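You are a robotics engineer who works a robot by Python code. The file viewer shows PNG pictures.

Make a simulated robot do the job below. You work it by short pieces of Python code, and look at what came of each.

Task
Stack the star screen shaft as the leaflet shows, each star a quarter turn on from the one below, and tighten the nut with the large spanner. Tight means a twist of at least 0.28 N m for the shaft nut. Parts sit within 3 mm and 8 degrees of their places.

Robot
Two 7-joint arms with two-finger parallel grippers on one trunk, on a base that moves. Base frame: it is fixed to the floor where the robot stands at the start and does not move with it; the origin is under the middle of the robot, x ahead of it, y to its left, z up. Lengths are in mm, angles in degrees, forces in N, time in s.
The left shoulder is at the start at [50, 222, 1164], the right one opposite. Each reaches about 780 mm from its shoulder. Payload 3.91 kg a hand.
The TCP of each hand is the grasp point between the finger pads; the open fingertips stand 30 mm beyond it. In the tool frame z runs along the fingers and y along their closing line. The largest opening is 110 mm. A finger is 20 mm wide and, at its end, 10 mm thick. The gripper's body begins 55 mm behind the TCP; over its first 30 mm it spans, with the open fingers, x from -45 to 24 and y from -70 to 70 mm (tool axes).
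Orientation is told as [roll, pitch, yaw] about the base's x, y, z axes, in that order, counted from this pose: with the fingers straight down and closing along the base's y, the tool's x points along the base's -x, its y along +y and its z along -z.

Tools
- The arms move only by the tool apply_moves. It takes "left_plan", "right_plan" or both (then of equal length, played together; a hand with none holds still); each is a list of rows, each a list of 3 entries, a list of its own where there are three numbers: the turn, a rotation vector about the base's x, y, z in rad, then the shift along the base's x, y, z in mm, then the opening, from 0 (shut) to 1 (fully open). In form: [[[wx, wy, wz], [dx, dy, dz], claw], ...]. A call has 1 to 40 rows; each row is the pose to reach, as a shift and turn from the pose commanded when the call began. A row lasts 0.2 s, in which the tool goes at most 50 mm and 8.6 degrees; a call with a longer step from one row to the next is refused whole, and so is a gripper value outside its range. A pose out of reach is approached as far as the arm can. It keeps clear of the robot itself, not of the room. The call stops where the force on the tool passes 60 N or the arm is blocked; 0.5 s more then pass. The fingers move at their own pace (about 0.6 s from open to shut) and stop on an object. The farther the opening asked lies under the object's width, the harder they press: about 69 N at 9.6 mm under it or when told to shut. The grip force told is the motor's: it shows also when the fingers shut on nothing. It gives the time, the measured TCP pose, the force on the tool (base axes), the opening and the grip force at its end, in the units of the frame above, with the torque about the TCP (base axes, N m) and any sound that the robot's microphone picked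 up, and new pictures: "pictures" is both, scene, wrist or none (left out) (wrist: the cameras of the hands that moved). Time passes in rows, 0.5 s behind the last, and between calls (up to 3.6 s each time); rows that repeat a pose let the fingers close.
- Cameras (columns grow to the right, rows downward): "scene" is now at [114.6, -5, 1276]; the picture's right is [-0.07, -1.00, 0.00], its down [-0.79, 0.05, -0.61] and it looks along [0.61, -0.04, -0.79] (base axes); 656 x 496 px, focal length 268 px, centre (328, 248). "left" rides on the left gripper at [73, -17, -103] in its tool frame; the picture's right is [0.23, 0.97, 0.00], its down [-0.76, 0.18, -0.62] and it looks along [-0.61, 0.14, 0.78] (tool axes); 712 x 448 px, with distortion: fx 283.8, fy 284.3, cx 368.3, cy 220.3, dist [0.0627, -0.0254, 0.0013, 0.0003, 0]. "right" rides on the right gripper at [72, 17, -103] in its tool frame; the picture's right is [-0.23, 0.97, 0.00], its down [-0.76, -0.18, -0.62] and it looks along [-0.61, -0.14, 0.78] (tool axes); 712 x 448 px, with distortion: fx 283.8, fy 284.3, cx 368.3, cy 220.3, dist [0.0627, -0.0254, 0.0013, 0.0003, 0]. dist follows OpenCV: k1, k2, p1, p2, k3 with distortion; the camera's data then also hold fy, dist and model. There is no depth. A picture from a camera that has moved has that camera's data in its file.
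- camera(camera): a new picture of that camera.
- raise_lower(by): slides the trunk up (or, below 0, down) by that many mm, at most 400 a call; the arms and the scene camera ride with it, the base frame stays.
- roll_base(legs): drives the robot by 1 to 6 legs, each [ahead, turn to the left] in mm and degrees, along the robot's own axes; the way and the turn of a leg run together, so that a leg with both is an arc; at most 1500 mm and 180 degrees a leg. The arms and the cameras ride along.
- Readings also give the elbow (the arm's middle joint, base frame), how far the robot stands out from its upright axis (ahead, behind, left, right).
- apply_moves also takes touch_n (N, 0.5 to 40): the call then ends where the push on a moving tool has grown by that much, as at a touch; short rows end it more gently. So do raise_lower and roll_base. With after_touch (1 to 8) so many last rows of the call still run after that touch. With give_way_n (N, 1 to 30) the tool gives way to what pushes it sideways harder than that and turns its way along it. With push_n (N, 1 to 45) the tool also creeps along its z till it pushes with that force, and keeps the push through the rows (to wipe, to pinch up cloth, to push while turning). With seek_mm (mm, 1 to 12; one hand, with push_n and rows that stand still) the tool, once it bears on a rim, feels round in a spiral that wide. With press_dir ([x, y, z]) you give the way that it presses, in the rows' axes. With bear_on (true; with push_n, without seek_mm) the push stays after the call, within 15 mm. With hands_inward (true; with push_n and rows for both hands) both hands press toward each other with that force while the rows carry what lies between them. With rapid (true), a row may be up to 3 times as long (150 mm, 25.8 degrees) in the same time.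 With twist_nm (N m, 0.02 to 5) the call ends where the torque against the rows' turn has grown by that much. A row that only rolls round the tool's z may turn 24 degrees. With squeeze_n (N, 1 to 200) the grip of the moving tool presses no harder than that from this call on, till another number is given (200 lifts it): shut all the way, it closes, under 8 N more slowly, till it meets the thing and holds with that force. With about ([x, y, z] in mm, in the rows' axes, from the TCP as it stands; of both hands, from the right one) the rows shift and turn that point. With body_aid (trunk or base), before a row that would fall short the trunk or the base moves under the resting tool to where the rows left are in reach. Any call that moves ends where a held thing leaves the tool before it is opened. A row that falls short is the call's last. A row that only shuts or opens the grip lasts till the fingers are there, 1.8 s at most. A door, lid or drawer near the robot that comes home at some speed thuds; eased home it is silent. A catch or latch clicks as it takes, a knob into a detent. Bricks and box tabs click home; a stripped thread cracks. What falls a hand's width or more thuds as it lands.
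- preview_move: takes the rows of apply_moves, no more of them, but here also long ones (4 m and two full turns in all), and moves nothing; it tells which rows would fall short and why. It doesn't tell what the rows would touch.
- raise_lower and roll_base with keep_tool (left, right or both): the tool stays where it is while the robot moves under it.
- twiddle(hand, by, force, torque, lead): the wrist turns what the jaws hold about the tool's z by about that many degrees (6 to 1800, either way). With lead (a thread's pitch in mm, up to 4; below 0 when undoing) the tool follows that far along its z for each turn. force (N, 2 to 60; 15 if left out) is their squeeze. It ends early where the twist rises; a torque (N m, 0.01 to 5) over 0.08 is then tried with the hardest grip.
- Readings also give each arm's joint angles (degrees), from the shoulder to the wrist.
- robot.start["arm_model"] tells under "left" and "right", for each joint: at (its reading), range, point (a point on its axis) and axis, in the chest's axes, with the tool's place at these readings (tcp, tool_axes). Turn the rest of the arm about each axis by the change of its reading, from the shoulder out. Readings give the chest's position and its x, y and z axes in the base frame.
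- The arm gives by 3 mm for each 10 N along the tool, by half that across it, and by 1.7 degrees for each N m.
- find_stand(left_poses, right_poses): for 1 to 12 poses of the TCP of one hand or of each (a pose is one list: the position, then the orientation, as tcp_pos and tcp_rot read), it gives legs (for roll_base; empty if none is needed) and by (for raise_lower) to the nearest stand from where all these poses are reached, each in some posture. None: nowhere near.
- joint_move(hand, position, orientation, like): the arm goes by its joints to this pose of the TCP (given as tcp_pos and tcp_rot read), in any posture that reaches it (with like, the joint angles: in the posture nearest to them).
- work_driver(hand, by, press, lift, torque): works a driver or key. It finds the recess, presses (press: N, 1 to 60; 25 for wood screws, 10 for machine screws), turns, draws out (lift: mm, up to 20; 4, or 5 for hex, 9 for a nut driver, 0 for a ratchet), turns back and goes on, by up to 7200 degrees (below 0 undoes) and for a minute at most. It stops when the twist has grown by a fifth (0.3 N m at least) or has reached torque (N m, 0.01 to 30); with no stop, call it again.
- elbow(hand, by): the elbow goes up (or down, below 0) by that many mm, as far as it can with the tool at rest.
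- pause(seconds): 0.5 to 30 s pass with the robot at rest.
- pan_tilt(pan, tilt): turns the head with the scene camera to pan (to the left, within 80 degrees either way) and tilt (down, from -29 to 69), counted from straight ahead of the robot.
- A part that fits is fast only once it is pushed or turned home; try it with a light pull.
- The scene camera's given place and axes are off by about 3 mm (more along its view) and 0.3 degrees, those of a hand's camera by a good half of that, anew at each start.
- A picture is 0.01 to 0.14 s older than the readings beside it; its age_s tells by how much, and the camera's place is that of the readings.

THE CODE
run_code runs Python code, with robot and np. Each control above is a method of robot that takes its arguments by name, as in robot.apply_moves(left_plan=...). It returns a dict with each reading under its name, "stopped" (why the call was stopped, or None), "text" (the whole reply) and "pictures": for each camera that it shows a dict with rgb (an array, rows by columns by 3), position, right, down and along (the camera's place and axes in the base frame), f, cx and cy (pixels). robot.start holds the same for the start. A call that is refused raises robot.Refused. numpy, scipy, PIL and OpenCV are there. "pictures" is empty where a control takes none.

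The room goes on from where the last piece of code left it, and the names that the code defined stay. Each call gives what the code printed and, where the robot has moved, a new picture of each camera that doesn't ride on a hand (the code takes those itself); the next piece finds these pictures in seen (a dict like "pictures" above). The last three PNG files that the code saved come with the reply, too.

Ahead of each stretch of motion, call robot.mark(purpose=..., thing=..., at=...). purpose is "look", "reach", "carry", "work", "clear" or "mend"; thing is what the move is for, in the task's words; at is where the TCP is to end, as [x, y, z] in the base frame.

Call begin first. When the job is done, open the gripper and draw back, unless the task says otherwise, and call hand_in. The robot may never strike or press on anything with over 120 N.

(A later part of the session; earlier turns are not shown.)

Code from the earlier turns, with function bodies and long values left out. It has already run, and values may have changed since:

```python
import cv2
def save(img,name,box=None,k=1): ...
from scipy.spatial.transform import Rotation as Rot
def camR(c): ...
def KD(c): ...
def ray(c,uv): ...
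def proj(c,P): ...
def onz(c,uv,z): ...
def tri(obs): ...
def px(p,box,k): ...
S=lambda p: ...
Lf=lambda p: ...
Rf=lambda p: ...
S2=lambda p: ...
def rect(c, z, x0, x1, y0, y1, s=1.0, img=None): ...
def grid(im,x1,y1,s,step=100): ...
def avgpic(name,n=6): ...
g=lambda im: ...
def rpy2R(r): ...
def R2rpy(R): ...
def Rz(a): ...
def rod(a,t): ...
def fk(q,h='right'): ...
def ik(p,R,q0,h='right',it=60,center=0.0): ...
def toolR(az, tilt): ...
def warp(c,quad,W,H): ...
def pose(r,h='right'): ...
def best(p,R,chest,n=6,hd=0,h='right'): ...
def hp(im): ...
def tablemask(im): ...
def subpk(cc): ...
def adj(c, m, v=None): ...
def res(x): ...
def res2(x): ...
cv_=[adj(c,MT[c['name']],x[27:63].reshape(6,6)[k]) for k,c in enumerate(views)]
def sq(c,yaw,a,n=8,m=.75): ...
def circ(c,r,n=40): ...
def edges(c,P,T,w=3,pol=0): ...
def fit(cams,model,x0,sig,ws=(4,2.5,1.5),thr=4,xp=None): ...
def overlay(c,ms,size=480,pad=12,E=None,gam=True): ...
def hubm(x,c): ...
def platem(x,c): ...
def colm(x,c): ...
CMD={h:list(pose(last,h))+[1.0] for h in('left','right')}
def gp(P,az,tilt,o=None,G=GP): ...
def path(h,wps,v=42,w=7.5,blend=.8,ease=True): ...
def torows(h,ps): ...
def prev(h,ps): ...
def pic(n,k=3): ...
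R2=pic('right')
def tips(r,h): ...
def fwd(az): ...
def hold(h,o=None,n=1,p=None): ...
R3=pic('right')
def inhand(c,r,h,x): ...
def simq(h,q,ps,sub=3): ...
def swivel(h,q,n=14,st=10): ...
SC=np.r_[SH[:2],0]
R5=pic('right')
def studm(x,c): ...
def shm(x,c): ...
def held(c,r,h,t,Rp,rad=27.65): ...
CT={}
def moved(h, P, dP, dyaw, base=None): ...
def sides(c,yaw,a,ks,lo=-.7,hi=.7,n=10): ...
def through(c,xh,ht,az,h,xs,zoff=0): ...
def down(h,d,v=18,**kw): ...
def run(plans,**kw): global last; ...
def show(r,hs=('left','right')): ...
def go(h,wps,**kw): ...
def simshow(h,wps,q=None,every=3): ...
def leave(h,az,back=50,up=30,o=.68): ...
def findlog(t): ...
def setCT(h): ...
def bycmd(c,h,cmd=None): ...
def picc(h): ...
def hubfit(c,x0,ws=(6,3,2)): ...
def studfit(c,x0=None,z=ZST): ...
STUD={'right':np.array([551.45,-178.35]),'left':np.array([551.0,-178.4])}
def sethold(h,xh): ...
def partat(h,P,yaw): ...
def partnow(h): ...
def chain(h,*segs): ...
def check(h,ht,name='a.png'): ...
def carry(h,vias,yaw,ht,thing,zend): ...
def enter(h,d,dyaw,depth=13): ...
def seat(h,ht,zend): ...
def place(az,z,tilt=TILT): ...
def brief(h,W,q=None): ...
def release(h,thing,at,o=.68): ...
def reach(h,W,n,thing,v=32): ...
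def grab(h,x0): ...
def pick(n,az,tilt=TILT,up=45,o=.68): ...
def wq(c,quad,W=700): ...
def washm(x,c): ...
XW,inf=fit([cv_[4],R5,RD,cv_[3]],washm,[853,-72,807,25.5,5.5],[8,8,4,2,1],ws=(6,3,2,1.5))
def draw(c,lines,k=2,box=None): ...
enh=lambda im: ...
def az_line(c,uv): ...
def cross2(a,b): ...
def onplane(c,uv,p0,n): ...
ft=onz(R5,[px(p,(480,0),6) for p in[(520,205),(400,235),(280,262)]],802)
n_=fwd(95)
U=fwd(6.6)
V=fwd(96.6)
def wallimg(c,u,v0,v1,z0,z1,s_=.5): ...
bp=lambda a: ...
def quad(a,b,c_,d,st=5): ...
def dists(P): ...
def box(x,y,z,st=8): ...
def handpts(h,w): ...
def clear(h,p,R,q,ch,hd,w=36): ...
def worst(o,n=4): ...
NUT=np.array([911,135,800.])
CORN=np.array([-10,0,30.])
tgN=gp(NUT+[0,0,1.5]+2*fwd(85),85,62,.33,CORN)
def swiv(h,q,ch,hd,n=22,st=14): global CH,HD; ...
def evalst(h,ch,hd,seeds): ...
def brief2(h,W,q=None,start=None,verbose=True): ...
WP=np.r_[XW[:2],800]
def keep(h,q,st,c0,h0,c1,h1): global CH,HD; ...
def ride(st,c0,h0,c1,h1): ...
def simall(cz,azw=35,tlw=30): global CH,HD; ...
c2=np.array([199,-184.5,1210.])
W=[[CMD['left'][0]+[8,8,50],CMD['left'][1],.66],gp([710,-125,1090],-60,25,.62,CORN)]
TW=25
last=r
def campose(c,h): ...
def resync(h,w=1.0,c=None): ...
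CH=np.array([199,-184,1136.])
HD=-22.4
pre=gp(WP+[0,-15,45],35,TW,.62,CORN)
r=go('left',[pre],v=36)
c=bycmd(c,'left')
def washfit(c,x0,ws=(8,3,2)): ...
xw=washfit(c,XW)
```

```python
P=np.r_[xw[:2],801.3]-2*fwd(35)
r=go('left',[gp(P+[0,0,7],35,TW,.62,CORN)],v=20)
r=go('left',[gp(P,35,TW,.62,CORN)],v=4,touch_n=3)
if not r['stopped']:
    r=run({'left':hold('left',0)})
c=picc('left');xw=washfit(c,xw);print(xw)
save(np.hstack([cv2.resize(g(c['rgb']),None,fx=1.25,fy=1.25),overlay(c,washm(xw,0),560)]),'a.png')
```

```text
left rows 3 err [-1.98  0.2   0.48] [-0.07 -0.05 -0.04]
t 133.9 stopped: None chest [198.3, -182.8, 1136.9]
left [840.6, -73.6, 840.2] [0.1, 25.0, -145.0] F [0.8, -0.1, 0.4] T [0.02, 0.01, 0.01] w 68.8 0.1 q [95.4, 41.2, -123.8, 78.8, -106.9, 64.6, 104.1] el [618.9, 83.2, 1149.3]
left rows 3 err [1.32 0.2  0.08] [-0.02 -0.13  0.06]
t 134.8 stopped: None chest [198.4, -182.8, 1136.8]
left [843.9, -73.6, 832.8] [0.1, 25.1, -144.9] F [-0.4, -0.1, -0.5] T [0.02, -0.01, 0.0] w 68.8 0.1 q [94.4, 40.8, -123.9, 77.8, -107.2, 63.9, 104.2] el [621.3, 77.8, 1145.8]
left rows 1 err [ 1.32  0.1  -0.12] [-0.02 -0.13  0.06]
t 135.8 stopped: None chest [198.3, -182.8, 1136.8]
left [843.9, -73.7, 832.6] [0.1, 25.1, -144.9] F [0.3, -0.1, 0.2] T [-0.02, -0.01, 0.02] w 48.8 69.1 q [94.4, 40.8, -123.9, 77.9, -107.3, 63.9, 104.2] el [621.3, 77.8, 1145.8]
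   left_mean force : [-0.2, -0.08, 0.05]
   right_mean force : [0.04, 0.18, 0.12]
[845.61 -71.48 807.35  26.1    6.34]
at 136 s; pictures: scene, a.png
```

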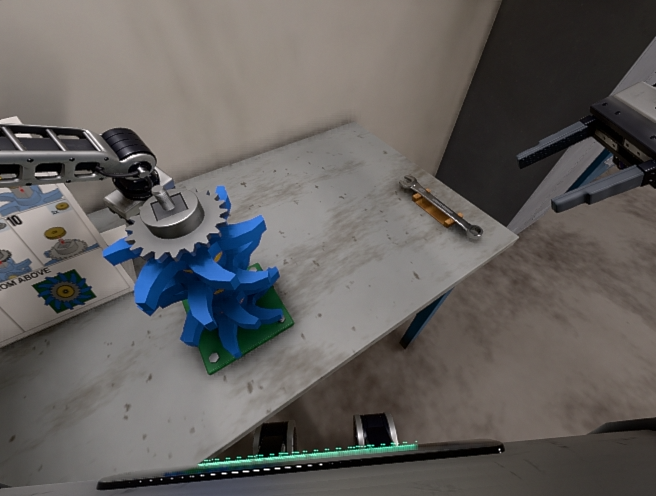

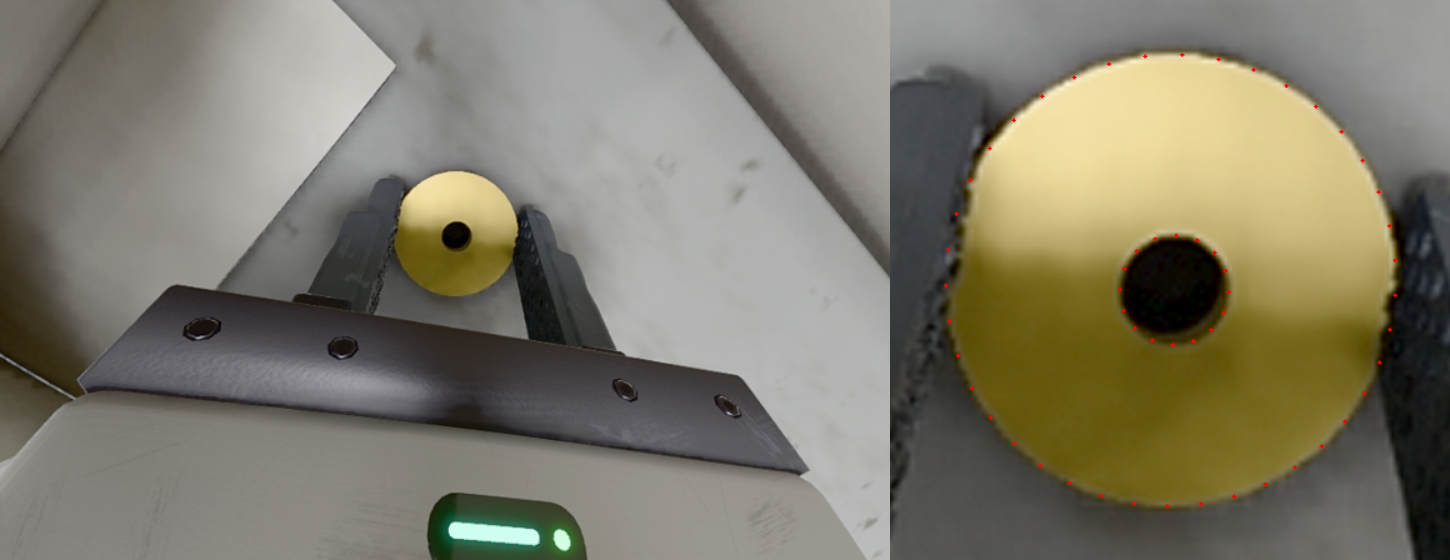

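```python
sethold('left',np.r_[xw[:3],35])
STUD['left']=np.array([551.2,-178.8])
W=[partat('left',xw[:3]+[0,-25,60],35),partat('left',[700,-150,1100],-50),partat('left',[*STUD['left'],1106],-105)]
brief2('left',W)
ps=chain('left',(W,dict(v=38)),([partat('left',[*STUD['left'],1094],-105)],dict(v=8)))
t=prev('left',ps);assert 'every row' in t,t
robot.mark(purpose='carry',thing='washer',at=partat('left',[*STUD['left'],1066],-105)[0].tolist())
r=run({'left':ps})
c=picc('left');xw=washfit(c,partnow('left'));xs_=studfit(c,xw[:2]);print(xw,xs_)
save(overlay(c,washm(xw,0)+studm(xs_,0),900),'a.png')
S=pic('scene');save(g(S['rgb']),'b.png',(80,100,260,260),5)
```

```text
[843. -99. 893.] [ 101.   39. -121.   79. -103.   71.  102.] err 0.0 m 24 el [ 618.   72. 1170.] [('hand-board', 33), ('arm-board', 56), ('hand-table', 81)]
[ 697. -147. 1125.] [ 129.   59. -105.  111.  -75.   77.   24.] err 0.0 m 26 el [ 548.  179. 1237.] [('hand-board', 38), ('hand-stack', 66), ('fing-board', 80)]
[ 552. -175. 1131.] [126.  60. -94. 124. -53.  78. -16.] err 0.0 m 20 el [ 548.  181. 1232.] [('fing-stack', 17), ('hand-stack', 93), ('hand-board', 171)]
left rows 25 err [0.66 1.07 0.33] [-0.31 -0.01  0.04]
t 141.1 stopped: None chest [198.4, -182.7, 1136.4]
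left [552.7, -174.0, 1119.7] [-0.1, 25.3, 75.0] F [0.4, 0.3, -0.3] T [0.0, 0.0, -0.02] w 48.8 68.4 q [125.5, 61.6, -95.5, 125.3, -53.9, 76.8, -16.8] el [547.1, 182.7, 1225.8]
[ 551.21 -178.74 1093.95   26.1     6.36] [ 549.93 -178.93 1082.67    4.91]
at 141 s; pictures: scene, a.png, b.png
```

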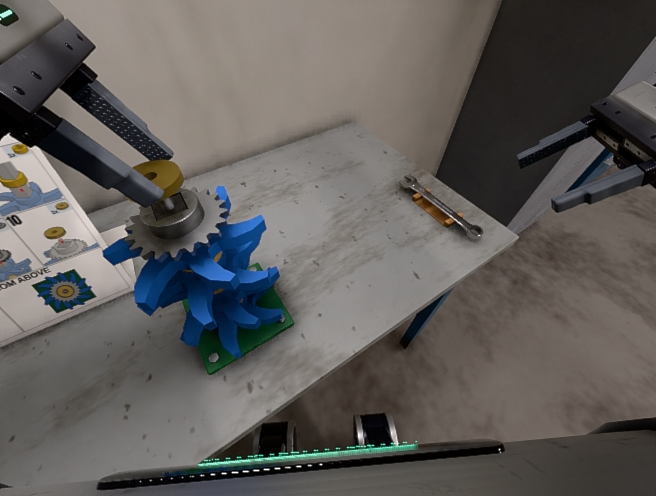

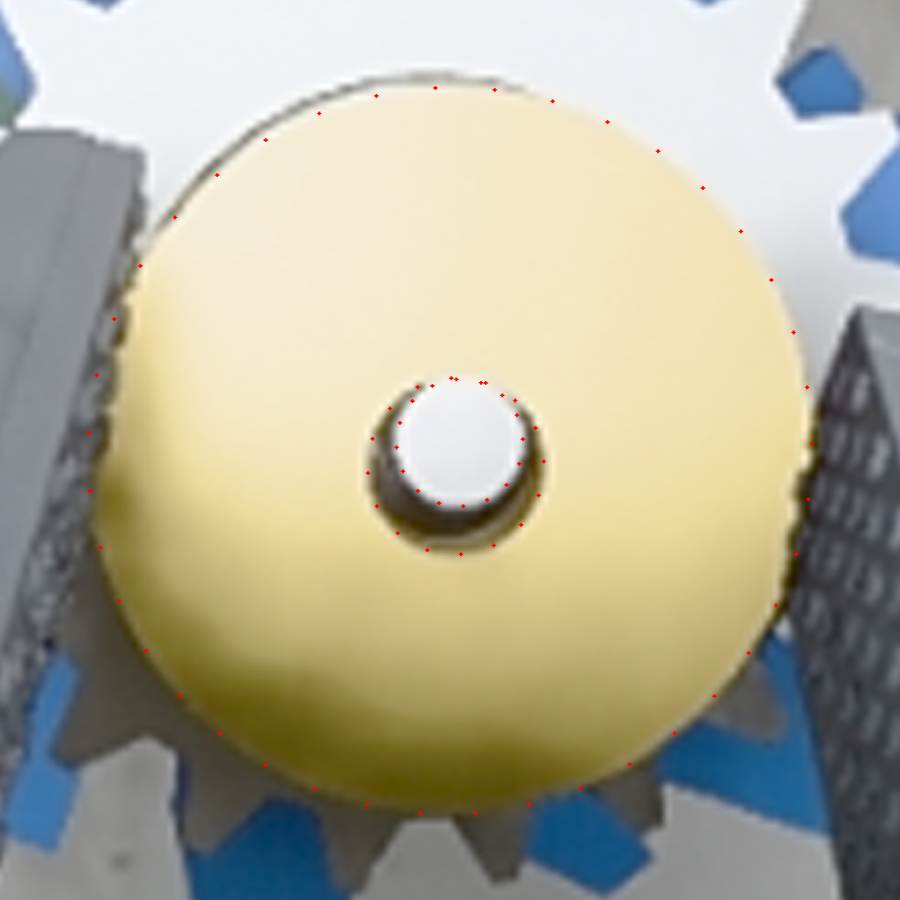

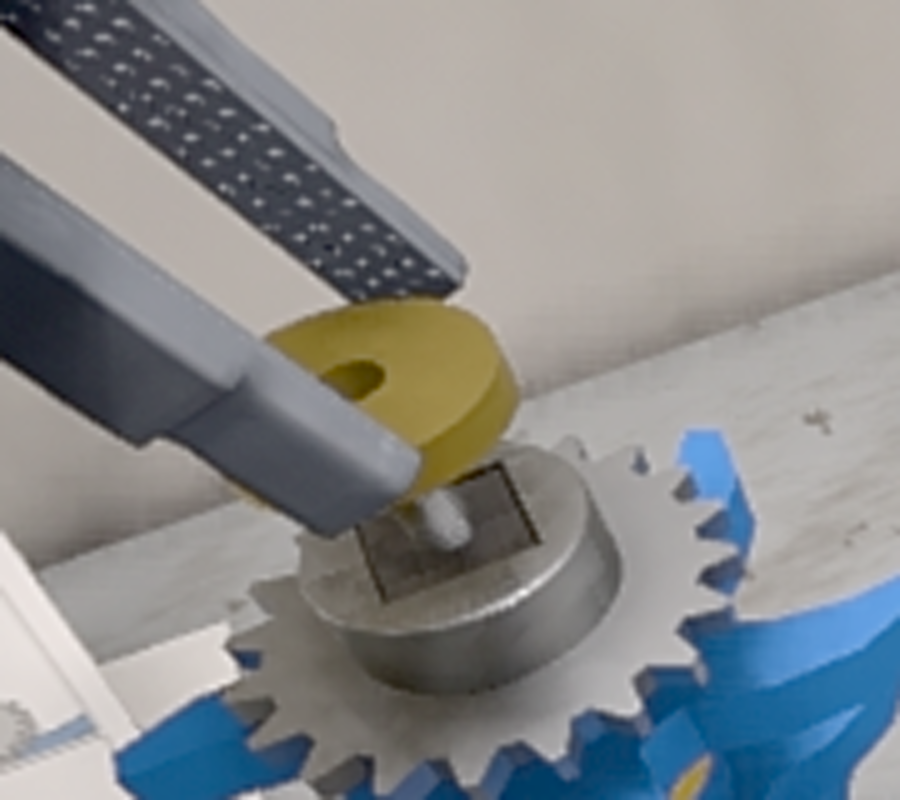

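```python
P=partnow('left')[:3];d=(-.95,-.15)
r=run({'left':[moved('left',P,np.array([*d,-z]),0) for z in(2,8,16,24,27,29,31)]},touch_n=4)
print(partnow('left'))
c=picc('left');xw=washfit(c,partnow('left'));xs_=studfit(c,xw[:2]);print(xw,xs_)
save(overlay(c,washm(xw,0)+studm(xs_,0),700),'a.png')
S=pic('scene');save(g(S['rgb']),'b.png',(80,100,260,260),5)
```

```text
left rows 7 err [0.51 0.22 3.93] [-0.29  0.08  0.1 ]
  cmd set on the line, off 1.4 [ 551.09 -175.22 1092.32]
t 143.3 stopped: stopped in row 7 (left hand): the force on the tool changed by as much as was asked; the commanded pose now lies on the row's line, as far along as the tool got chest [198.3, -182.8, 1136.4]
left [551.6, -175.0, 1092.3] [0.0, 25.3, 75.1] F [-0.2, -0.3, 0.5] T [0.03, 0.05, 0.02] w 48.7 68.7 q [122.6, 62.8, -97.0, 128.5, -57.7, 73.7, -16.3] el [547.8, 184.8, 1215.8]
[ 550.25 -178.95 1066.95 -105.  ]
[ 550.29 -178.86 1066.94   26.1     6.44] [ 551.21 -179.03 1082.67    4.87]
at 143 s; pictures: scene, a.png, b.png
```

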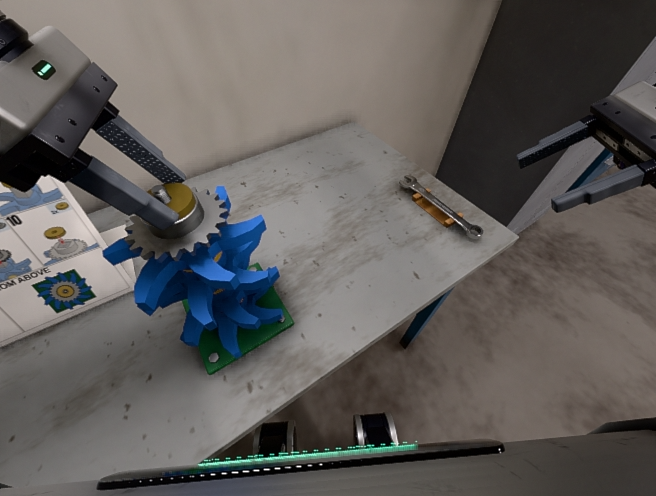

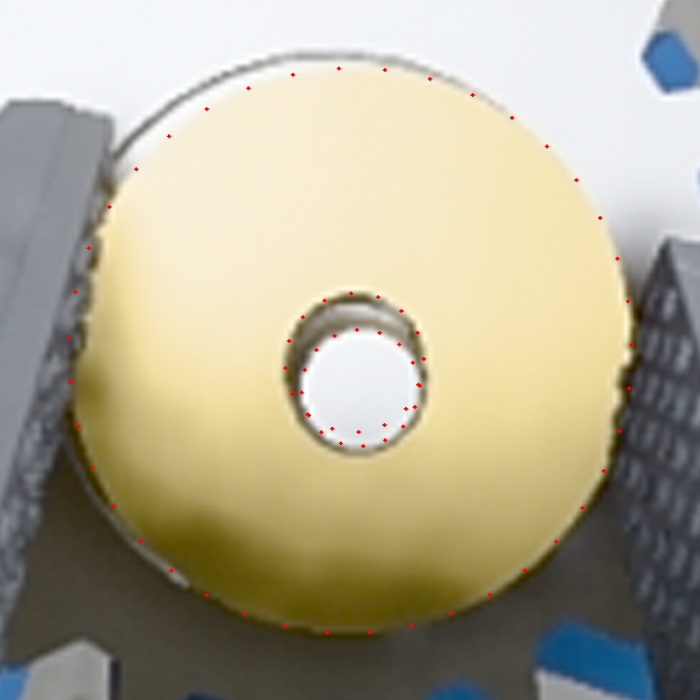

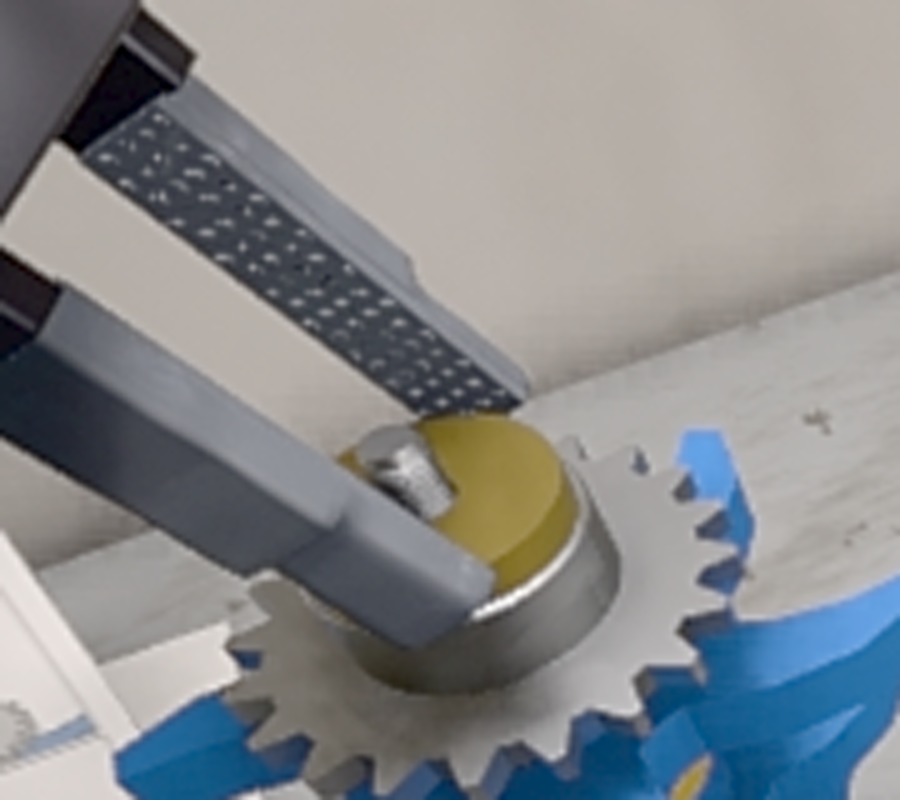

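```python
print(onz(cv_[3],[px(p,(0,0),2.3) for p in[(380,879),(800,853),(1300,821)]],800)@U)
def jsim(h,qa,qb,w=66,n=21):
    cl={};tr=[]
    for t in np.linspace(0,1,n):
        q=np.array(qa)+(np.array(qb)-qa)*t;p,R,_,_=fk(q,h);p=Rz(HD)@p+CH;R=Rz(HD)@R;tr.append(np.round(p))
        for k,v in clear(h,p,R,q,CH,HD,w).items(): cl[k]=min(v,cl.get(k,999))
    print('jsim',[a.tolist() for a in tr[::4]],worst(cl))
sv=CH,HD
CH=np.array([199,-184,1210.]);HD=-72
A1=gp([865,-110,965],55,45,.6,CORN)
q1=simq('left',[61,115,-91,109,-124,87,131],[A1])[0][0];print(np.round(q1))
jsim('left',last['left_joint angles'],q1)
WF=[gp([893,10,860],80,55,.33,CORN),gp(NUT+[-4,-45,15],85,61,.33,CORN),tgN]
brief2('left',WF,q1,A1)
CH,HD=sv
```

```text
[358.02 357.9  358.47]
[  61.  112.  -88.  110. -124.   92.  132.]
jsim [[435.0, -445.0, 1167.0], [521.0, -463.0, 1115.0], [618.0, -439.0, 1051.0], [713.0, -367.0, 993.0], [796.0, -254.0, 968.0], [857.0, -122.0, 993.0]] [('arm-stack', 71), ('fing-board', 74), ('fing-wall', 84), ('hand-stack', 86)]
[890.  -9. 885.] [  55.   96. -110.   76. -112.   79.  146.] err 0.0 m 23 el [ 705.  -57. 1212.] [('hand-board', 35), ('hand-wall', 43), ('fing-wall', 53)]
[905.  69. 838.] [  41.   82. -123.   51.  -93.   64.  141.] err 0.0 m 24 el [ 713. -103. 1158.] [('hand-wall', 15), ('fing-fin', 19), ('fing-wall', 29)]
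[909. 115. 824.] [  28.   76. -125.   39.  -78.   55.  135.] err 0.0 m 22 el [ 706. -106. 1125.] [('hand-fin', 3), ('hand-wall', 6), ('hand-table', 18)]
at 143 s; pictures: none, as the robot has not moved
```

```python
print(onz(R2,px((122,357),(0,0),2),0),onz(R3,px((103,352),(0,0),2),0))
print(onplane(R5,[px((8,555),(0,0),2)],onz(R2,px((122,357),(0,0),2),0)[0],fwd(6.6)))
c=pic('right',1);save(g(c['rgb']),'a.png',k=1.5)
```

```text
[[-1157.84  -227.39     0.  ]] [[-1161.05  -224.29     0.  ]]
[[-1158.4   -222.52   312.35]]
at 143 s; pictures: a.png
```

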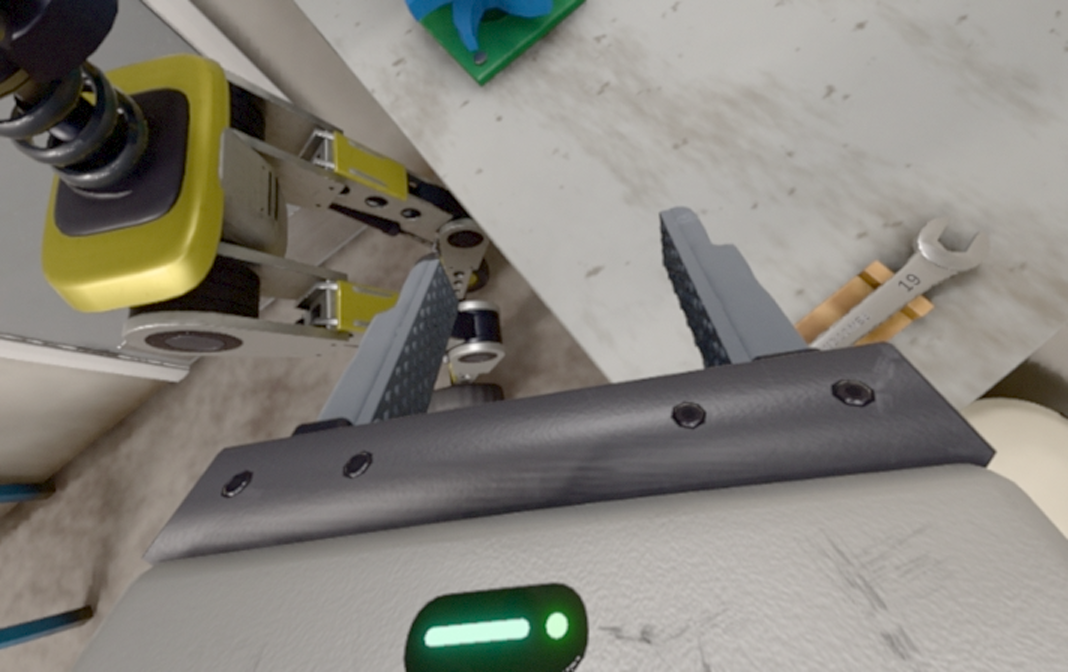

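```python
def inchest(c,ch,hd):
    d=dict(c);M=Rz(-hd);d.update(position=M@(c['position']-ch),right=M@c['right'],down=M@c['down'],along=M@c['along']);return d
RH=c
a=inchest(R2,np.array([159.3,-178.4,1163]),7.47);b_=inchest(c,np.array([198.3,-182.8,1136.4]),-22.4);e=inchest(R5,np.array([159.7,-179,1135.9]),7.47)
print('hip disc',tri([(a,px((70,205),(0,0),2)),(b_,px((190,340),(0,0),1.5))]))
print('thigh plate end',tri([(a,px((325,301),(0,0),2)),(b_,px((320,353),(0,0),1.5))]))
print('pelvis pad corner',tri([(e,px((300,830),(0,0),3.3)),(b_,px((57,232),(0,0),1.5))]))
```

```text
hip disc (array([-102.53, -154.43, -385.18]), [[-1.3, 1.1], [0.8, -1.0]])
thigh plate end (array([ -36.96, -158.61, -513.75]), [[-0.2, 0.2], [0.1, -0.2]])
pelvis pad corner (array([-127.3 ,  -68.8 , -267.23]), [[-0.1, 0.0], [0.1, -0.0]])
at 143 s; pictures: none, as the robot has not moved
```

```python
release('left','washer',CMD['left'][0]+[0,0,74],.6)
r=robot.raise_lower(by=74);last=r;show(r,['left'])
robot.mark(purpose='reach',thing='shaft nut',at=tgN[0].tolist())
r=robot.roll_base(legs=[[0,-49.6]]);last=r;show(r);print(r['robot x, y, heading'])
CH=np.array(r['chest position']);HD=r['robot x, y, heading'][2]
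for h in CMD: CMD[h]=list(pose(r,h))+[CMD[h][2]]
q1=simq('left',[61,113,-89,109,-124,90,131],[A1])[0][0];print(np.round(q1))
jsim('left',last['left_joint angles'],q1);brief2('left',WF,q1,A1)
```

```text
left rows 1 err [ 0.51  0.22 -0.02] [-0.29  0.08  0.1 ]
t 143.8 stopped: None chest [198.3, -182.8, 1136.4]
left [551.6, -175.0, 1092.3] [0.0, 25.3, 75.1] F [0.1, 0.2, 0.2] T [0.0, -0.01, 0.0] w 65.8 0.1 q [122.6, 62.8, -97.0, 128.5, -57.7, 73.7, -16.3] el [547.8, 184.8, 1215.8]
   left_mean force : [-0.26, -0.35, -0.09]
   right_mean force : [0.23, 0.11, -0.19]
t 145.3 stopped: None chest [199.2, -184.4, 1209.3]
left [550.3, -174.7, 1167.0] [0.0, 25.3, 75.2] F [0.4, -0.2, -0.1] T [0.03, 0.0, -0.04] w 65.8 0.0 q [122.3, 62.8, -96.8, 128.5, -57.8, 73.7, -16.2] el [551.1, 188.5, 1290.9]
t 147.4 stopped: stopped in leg 1: the robot was blocked (the scanner: something stands in the base's way); the commanded pose is now the measured one chest [199.1, -184.3, 1209.3]
left [552.1, -178.0, 1167.0] [0.0, 25.3, 74.3] F [-0.7, 0.2, 0.9] T [-0.02, 0.01, -0.04] w 65.8 0.0 q [122.3, 62.8, -96.8, 128.5, -57.8, 73.7, -16.3] el [553.2, 183.7, 1291.5]
right [412.2, -613.2, 1119.8] [0.1, 54.0, -114.1] F [-0.5, -0.3, 0.1] T [0.01, 0.0, -0.02] w 74.7 0.0 q [69.5, 87.8, -64.7, 102.9, -37.5, 80.1, -76.6] el [67.4, -692.4, 1207.3]
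   stops so far : 1
[200.8, -189.7, -23.4]
[  76.   29.  -82.   67. -143.  106.  112.]
jsim [[551.0, -180.0, 1166.0], [644.0, -189.0, 1146.0], [727.0, -188.0, 1117.0], [794.0, -175.0, 1081.0], [839.0, -151.0, 1039.0], [857.0, -122.0, 993.0]] [('fing-stack', 43), ('fing-board', 74), ('fing-wall', 84), ('hand-board', 96)]
[890.  -9. 885.] [  68.   16.  -86.   21. -147.   92.  117.] err 11.3 m 10 el [ 607.  -48. 1101.] [('arm-stack', 31), ('hand-board', 35), ('hand-wall', 43)]
[905.  69. 838.] [  63.   23.  -91.   21. -147.   89.  122.] err 50.1 m 16 el [ 602.  -12. 1081.] [('arm-board', 13), ('hand-wall', 15), ('fing-fin', 19)]
[909. 115. 824.] [  61.   27.  -95.   21. -144.   84.  122.] err 55.9 m 17 el [ 600.   10. 1076.] [('arm-board', -25), ('hand-fin', 3), ('hand-wall', 6)]
at 147 s; pictures: scene
```

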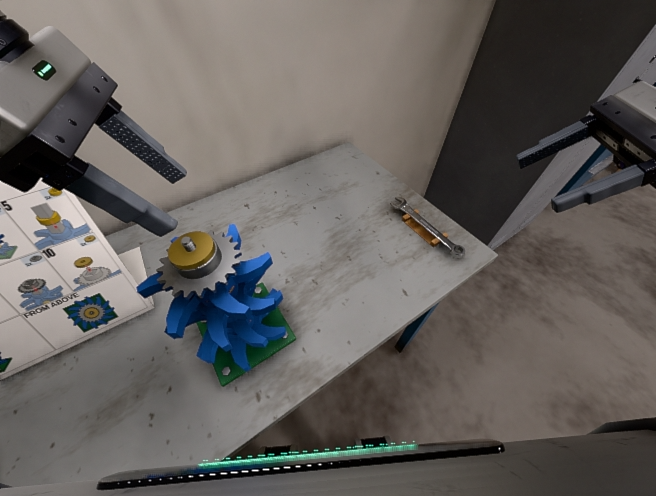

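```python
print(last['text'])
print(robot.find_stand(left_poses=[tgN[0].tolist()+R2rpy(tgN[1]).tolist()])['text'])
print(robot.find_stand(right_poses=[tgN[0].tolist()+R2rpy(tgN[1]).tolist()])['text'])
c=pic('right',2);save(g(c['rgb']),'a.png',(0,0,400,300),3.5)
```

```text
time: 147.4
left_tcp_pos: [552.1, -178.0, 1167.0]
left_tcp_rot: [0.0, 25.3, 74.3]
left_force: [-0.7, 0.2, 0.9]
left_torque: [-0.02, 0.01, -0.04]
left_gripper_width: 65.8
left_grasp_force: 0.0
left_joint angles: [122.3, 62.8, -96.8, 128.5, -57.8, 73.7, -16.3]
left_elbow: [553.2, 183.7, 1291.5]
right_tcp_pos: [412.2, -613.2, 1119.8]
right_tcp_rot: [0.1, 54.0, -114.1]
right_force: [-0.5, -0.3, 0.1]
right_torque: [0.01, 0.0, -0.02]
right_gripper_width: 74.7
right_grasp_force: 0.0
right_joint angles: [69.5, 87.8, -64.7, 102.9, -37.5, 80.1, -76.6]
right_elbow: [67.4, -692.4, 1207.3]
trunk travel left (down, up): [-452.0, 31.0]
robot x, y, heading: [200.8, -189.7, -23.4]
stands out: [421.0, 293.0, 539.0, 574.0]
chest position: [199.1, -184.3, 1209.3]
chest axes: [[0.9182, -0.3962, 0.0], [0.3962, 0.9182, 0.0], [0.0, 0.0, 1.0]]
head pan, tilt: [-3.8, 52.4]
stops so far: 1
stopped in leg 1: the robot was blocked (the scanner: something stands in the base's way); the commanded pose is now the measured one
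legs: [[0.0, -45.0], [106.1, 0.0], [0.0, 30.0]]
by: -300.0
legs: [[0.0, -63.4], [-167.7, 0.0], [0.0, 153.4]]
by: -300.0
at 147 s; pictures: scene, a.png
```

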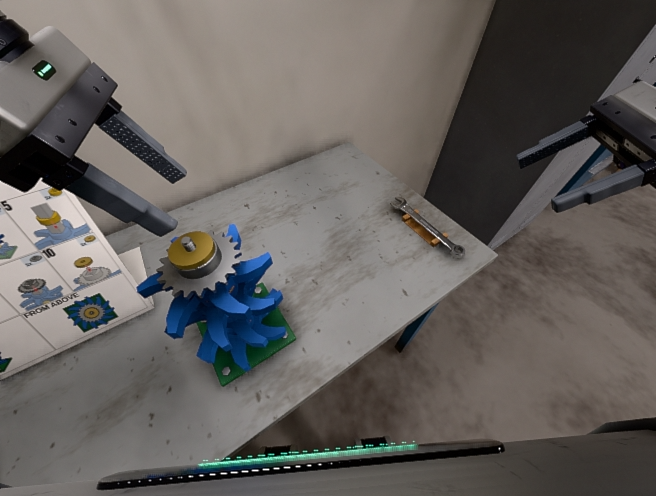

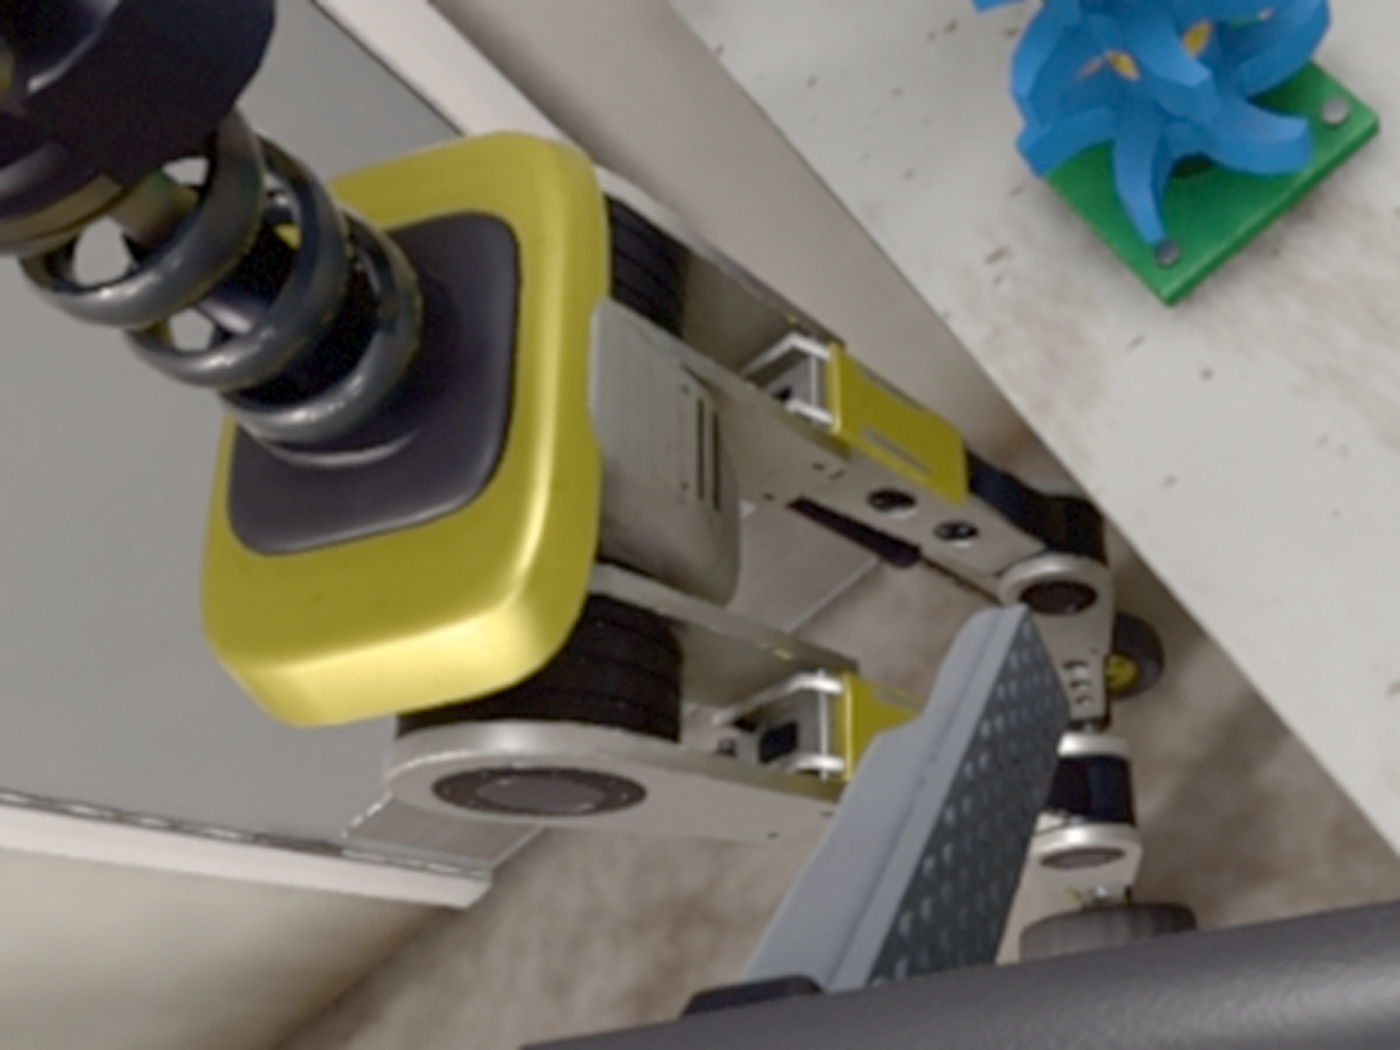

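```python
sv=CH,HD
for v in(-187,-212):
    for hd in(-56,-61,-66,-71):
        for cz in(1150,1165,1180):
            ch=144*U+v*V+[0,0,cz];print(v,hd,cz,evalst('left',ch,hd,[[40,70,-115,30,-90,62,125]]))
CH,HD=sv
```

```text
-187 -56 1150 (-9, array([  67.,   66., -133.,   35., -100.,   74.,  127.]), array([ 663.,  -35., 1085.]), [('arm-board', -9), ('arm-stack', 37)])
-187 -56 1165 (0, array([  65.,   61., -147.,   29.,  -85.,   69.,  125.]), array([ 662.,  -56., 1085.]), [('arm-board', 0), ('arm-stack', 31)])
-187 -56 1180 (3, array([  57.,   57., -145.,   20.,  -79.,   68.,  122.]), array([ 654.,  -64., 1073.]), [('arm-board', 3), ('arm-stack', 21)])
-187 -61 1150 (-4, array([  65.,   73., -134.,   38.,  -98.,   71.,  129.]), array([ 670.,  -44., 1094.]), [('arm-board', -4), ('arm-stack', 33)])
-187 -61 1165 (0, array([  59.,   69., -133.,   33.,  -93.,   69.,  127.]), array([ 668.,  -54., 1092.]), [('arm-board', 0), ('arm-stack', 32)])
-187 -61 1180 (5, array([  56.,   64., -145.,   26.,  -78.,   65.,  125.]), array([ 665.,  -73., 1087.]), [('arm-board', 7), ('arm-stack', 24)])
-187 -66 1150 (2, array([  59.,   78., -133.,   40.,  -94.,   68.,  129.]), array([ 674.,  -59., 1100.]), [('arm-board', 2), ('arm-stack', 23)])
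-187 -66 1165 (6, array([  52.,   75., -133.,   35.,  -89.,   66.,  128.]), array([ 673.,  -69., 1098.]), [('arm-board', 6), ('arm-stack', 22)])
-187 -66 1180 (10, array([  46.,   71., -131.,   29.,  -83.,   64.,  126.]), array([ 669.,  -78., 1092.]), [('arm-board', 10), ('arm-stack', 20)])
-187 -71 1150 (9, array([  50.,   82., -134.,   40.,  -86.,   63.,  129.]), array([ 679.,  -81., 1103.]), [('arm-stack', 9), ('arm-board', 12)])
-187 -71 1165 (9, array([  26.,   80., -104.,   35.,  -91.,   64.,  127.]), array([ 673.,  -76., 1097.]), [('arm-board', 9), ('arm-stack', 13)])
-187 -71 1180 (11, array([  22.,   75., -102.,   29.,  -89.,   64.,  125.]), array([ 669.,  -82., 1091.]), [('arm-board', 11), ('arm-stack', 13)])
-212 -56 1150 (-3, array([  66.,   68., -134.,   36., -100.,   71.,  127.]), array([ 664.,  -48., 1087.]), [('arm-board', -3), ('arm-stack', 27)])
-212 -56 1165 (1, array([  60.,   65., -133.,   30.,  -95.,   69.,  125.]), array([ 662.,  -58., 1084.]), [('arm-board', 1), ('arm-stack', 24)])
-212 -56 1180 (6, array([  56.,   59., -145.,   21.,  -79.,   66.,  122.]), array([ 656.,  -76., 1075.]), [('arm-board', 8), ('arm-stack', 14)])
-212 -61 1150 (2, array([  62.,   75., -134.,   38.,  -97.,   68.,  128.]), array([ 670.,  -58., 1095.]), [('arm-board', 2), ('arm-stack', 19)])
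-212 -61 1165 (6, array([  56.,   71., -133.,   33.,  -92.,   66.,  127.]), array([ 669.,  -69., 1093.]), [('arm-board', 6), ('arm-stack', 18)])
-212 -61 1180 (10, array([  49.,   67., -132.,   26.,  -86.,   65.,  124.]), array([ 664.,  -78., 1085.]), [('arm-board', 10), ('arm-stack', 15)])
-212 -66 1150 (9, array([  55.,   80., -133.,   39.,  -92.,   64.,  128.]), array([ 675.,  -76., 1100.]), [('arm-stack', 9), ('arm-board', 9)])
-212 -66 1165 (9, array([  48.,   76., -132.,   34.,  -86.,   62.,  127.]), array([ 674.,  -85., 1097.]), [('arm-stack', 9), ('arm-board', 13)])
-212 -66 1180 (10, array([  29.,   73., -102.,   28.,  -97.,   65.,  124.]), array([ 665.,  -79., 1086.]), [('arm-board', 10), ('arm-stack', 10)])
-212 -71 1150 (3, array([ -26.,   81.,  -36.,   38., -109.,   69.,  126.]), array([ 666.,  -64., 1090.]), [('arm-stack', 3), ('arm-board', 4)])
-212 -71 1165 (4, array([ -13.,   78.,  -48.,   33., -109.,   68.,  125.]), array([ 664.,  -71., 1087.]), [('arm-stack', 4), ('arm-board', 6)])
-212 -71 1180 (2, array([  -3.,   74.,  -59.,   26., -107.,   66.,  123.]), array([ 661.,  -82., 1081.]), [('arm-stack', 2), ('arm-board', 11)])
at 147 s; pictures: none, as the robot has not moved
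```

```python
robot.mark(purpose='reach',thing='shaft nut',at=tgN[0].tolist())
r=robot.roll_base(legs=[[-38,0],[0,-45]]);last=r;show(r);print(r['robot x, y, heading'])
CH=np.array(r['chest position']);HD=r['robot x, y, heading'][2];print(CH@U,CH@V)
for h in CMD: CMD[h]=list(pose(r,h))+[CMD[h][2]]
```

```text
t 150.5 stopped: None chest [162.9, -168.0, 1209.7]
left [413.3, -417.1, 1167.0] [0.1, 25.3, 28.7] F [-0.3, 0.0, 1.0] T [-0.01, -0.01, -0.01] w 65.8 0.0 q [122.3, 62.8, -96.7, 128.5, -57.8, 73.8, -16.2] el [674.5, -163.1, 1290.0]
right [5.3, -622.0, 1121.3] [0.1, 54.0, -159.7] F [-0.9, -0.1, -0.1] T [0.0, 0.02, 0.01] w 74.7 0.2 q [69.4, 87.8, -64.7, 102.9, -37.5, 80.2, -76.7] el [-292.2, -428.8, 1206.2]
   stops so far : 1
[164.7, -168.7, -68.9]
142.51098223350297 -185.60988643615457
at 150 s; pictures: scene
```

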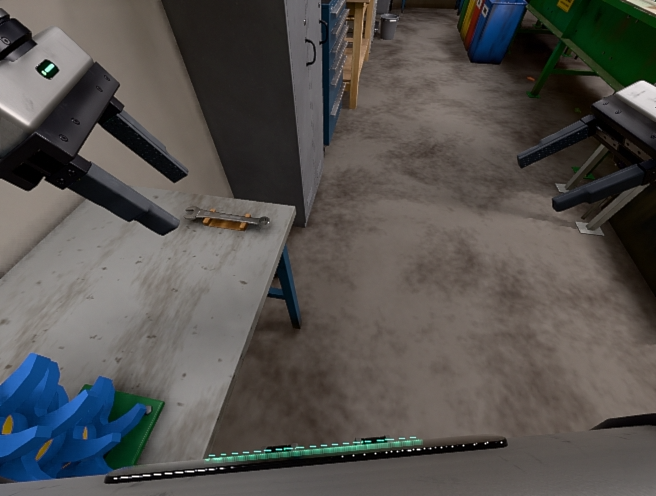

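```python
CH=np.array([163.5,-168.3,1176.]);HD=-68.9
qN=simq('left',[36,74,-120,30,-86,64,126],[tgN])[0][0];print(np.round(qN),worst(clear('left',tgN[0],tgN[1],qN,CH,HD),7))
q1=brief2('left',WF[-2::-1]+[A1],qN,tgN)
print('fwd');jsim('left',last['left_joint angles'],q1);brief2('left',WF,q1,A1)
```

```text
[  37.   74. -120.   30.  -86.   64.  126.] [('hand-fin', 3), ('hand-wall', 6), ('arm-board', 10), ('arm-stack', 15), ('hand-table', 18), ('fing-wall', 20), ('fing-fin', 23)]
[905.  69. 838.] [  51.   79. -120.   43.  -98.   72.  132.] err 0.0 m 27 el [ 677.  -77. 1123.] [('hand-wall', 8), ('hand-fin', 9), ('arm-board', 17)]
[890.  -9. 885.] [  69.   92. -111.   68. -117.   87.  136.] err 0.0 m 28 el [ 669.  -34. 1166.] [('hand-wall', 19), ('fing-fin', 22), ('fing-wall', 32)]
[ 857. -122.  993.] [  80.  104.  -92.  100. -128.  102.  120.] err 0.0 m 13 el [ 645.   17. 1184.] [('hand-board', 35), ('hand-wall', 48), ('fing-wall', 55)]
fwd
jsim [[414.0, -416.0, 1133.0], [510.0, -438.0, 1098.0], [616.0, -421.0, 1053.0], [719.0, -357.0, 1009.0], [803.0, -252.0, 984.0], [857.0, -122.0, 993.0]] [('arm-stack', 56), ('fing-board', 74), ('fing-wall', 84), ('hand-stack', 91)]
[890.  -9. 885.] [  70.   92. -112.   68. -117.   87.  136.] err 0.0 m 13 el [ 669.  -34. 1166.] [('hand-board', 35), ('hand-wall', 43), ('fing-wall', 53)]
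[905.  69. 838.] [  53.   79. -123.   43.  -97.   71.  132.] err 0.0 m 24 el [ 677.  -79. 1124.] [('hand-wall', 15), ('fing-fin', 19), ('fing-wall', 29)]
[909. 115. 824.] [  39.   74. -124.   30.  -83.   63.  126.] err 0.0 m 23 el [ 670.  -82. 1093.] [('hand-fin', 3), ('hand-wall', 6), ('arm-board', 12)]
at 150 s; pictures: none, as the robot has not moved
```

```python
r=robot.raise_lower(by=-33);last=r;print(r['chest position'])
r=robot.joint_move(hand='left',position=A1[0].tolist(),orientation=R2rpy(A1[1]).tolist(),like=q1.tolist());last=r;CMD['left']=list(A1);show(r,['left']);print(A1[0])
CMD['right']=list(pose(r,'right'))+[CMD['right'][2]]
brief2('left',WF);print(prev('left',path('left',WF,v=25)))
c=picc('left');LA=c;save(g(c['rgb']),'a.png',k=2)
```

```text
[164.7, -168.7, 1177.9]
t 154.7 stopped: None chest [164.7, -168.8, 1177.6]
left [855.3, -121.7, 993.4] [0.3, 45.0, -124.7] F [0.1, 0.1, 0.1] T [-0.03, -0.01, -0.01] w 65.8 0.1 q [79.2, 103.9, -91.0, 100.6, -128.0, 102.1, 120.8] el [644.4, 16.0, 1186.8]
   stops so far : 1
[ 856.89 -121.58  993.28]
[890.  -9. 885.] [  69.   92. -111.   68. -117.   87.  136.] err 0.0 m 14 el [ 669.  -34. 1166.] [('hand-board', 35), ('hand-wall', 43), ('fing-wall', 53)]
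[905.  69. 838.] [  53.   79. -122.   43.  -97.   71.  132.] err 0.0 m 25 el [ 677.  -79. 1124.] [('hand-wall', 15), ('fing-fin', 19), ('fing-wall', 29)]
[909. 115. 824.] [  38.   74. -123.   30.  -84.   63.  126.] err 0.0 m 24 el [ 670.  -82. 1093.] [('hand-fin', 3), ('hand-wall', 6), ('arm-board', 11)]
every row is in reach
at 155 s; pictures: scene, a.png
```

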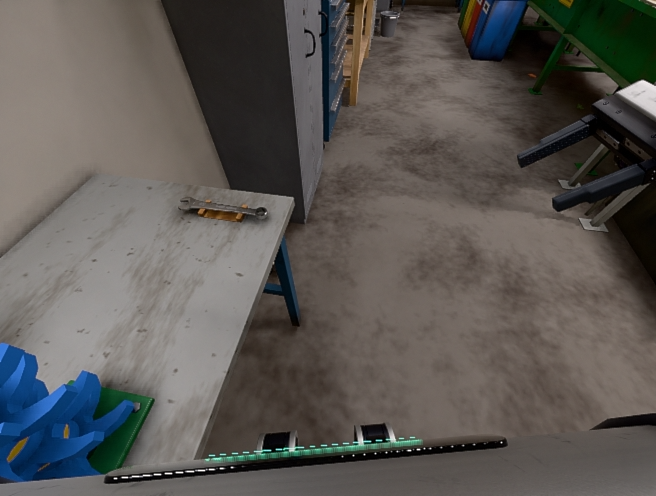

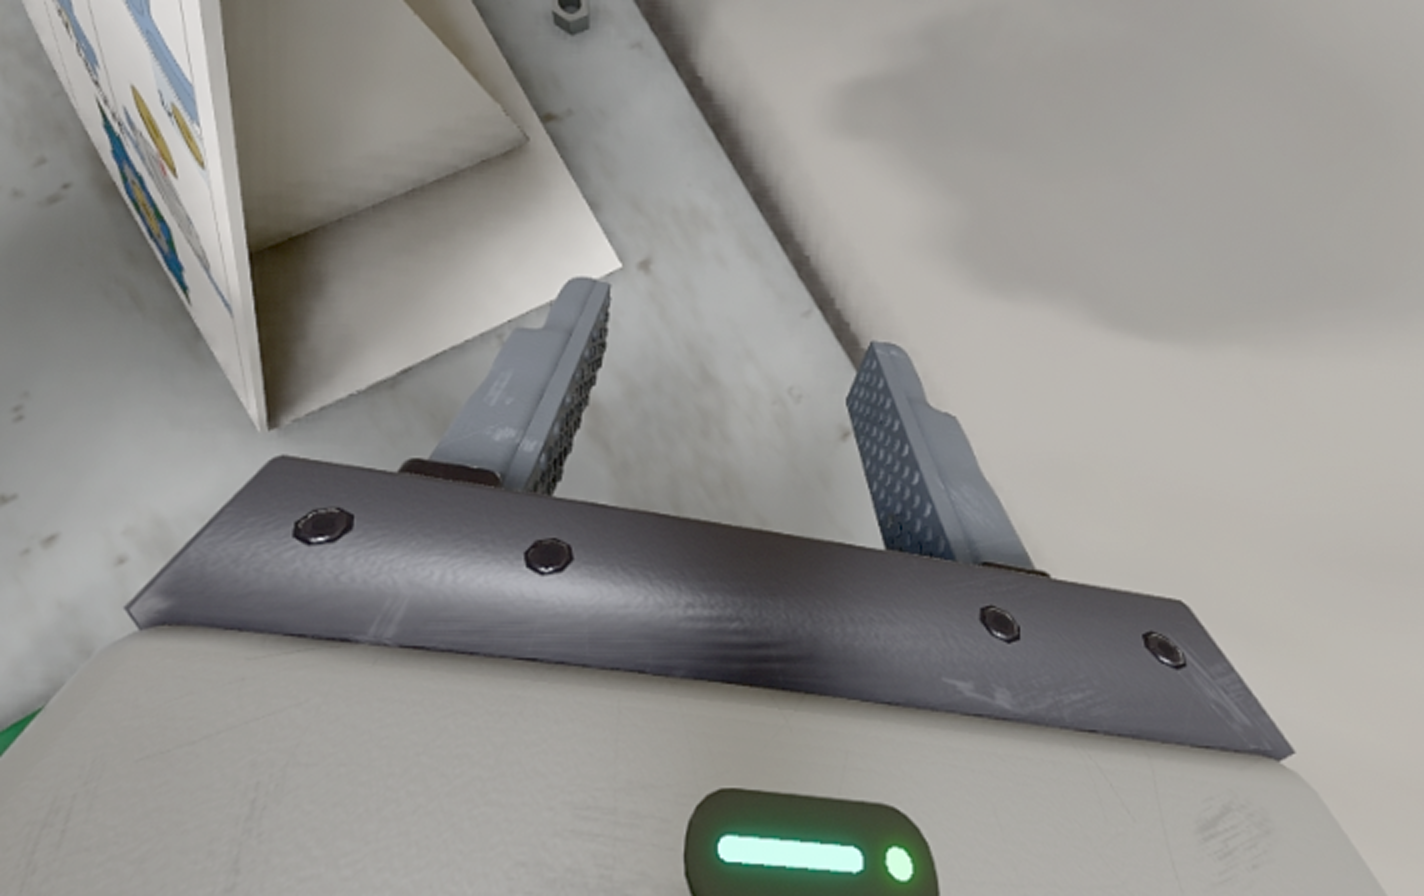

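```python
print('fin foot',onz(LA,px((528,139),(0,0),2),802),'edge',onplane(LA,px((405,0),(0,0),2),ft[0],n_),'nut',onz(LA,px((570,7),(0,0),2),810))
r=go('left',[WF[0],gp(NUT+[-7,-70,22],84,60,.3,CORN)],v=25)
c=pic('left');resync('left',.4,c);c=bycmd(c,'left');LB=c;save(g(c['rgb']),'a.png',k=2)
```

```text
fin foot [[856.74  74.25 802.  ]] edge [[829.6   72.07 900.82]] nut [[907.78 130.16 810.  ]]
left rows 11 err [ 0.39 -0.63  0.24] [ 0.1   0.04 -0.21]
t 157.5 stopped: None chest [164.7, -168.8, 1177.6]
left [902.2, 43.5, 845.9] [-0.1, 60.1, -96.3] F [-0.1, 0.5, 0.5] T [-0.02, 0.01, -0.03] w 32.9 0.0 q [55.0, 82.1, -116.3, 49.3, -104.7, 76.1, 134.7] el [675.9, -70.0, 1136.9]
   stops so far : 1
resync left [-0.04 -0.71 -0.44] [ 0.1  -0.03 -0.14]
at 158 s; pictures: scene, a.png
```

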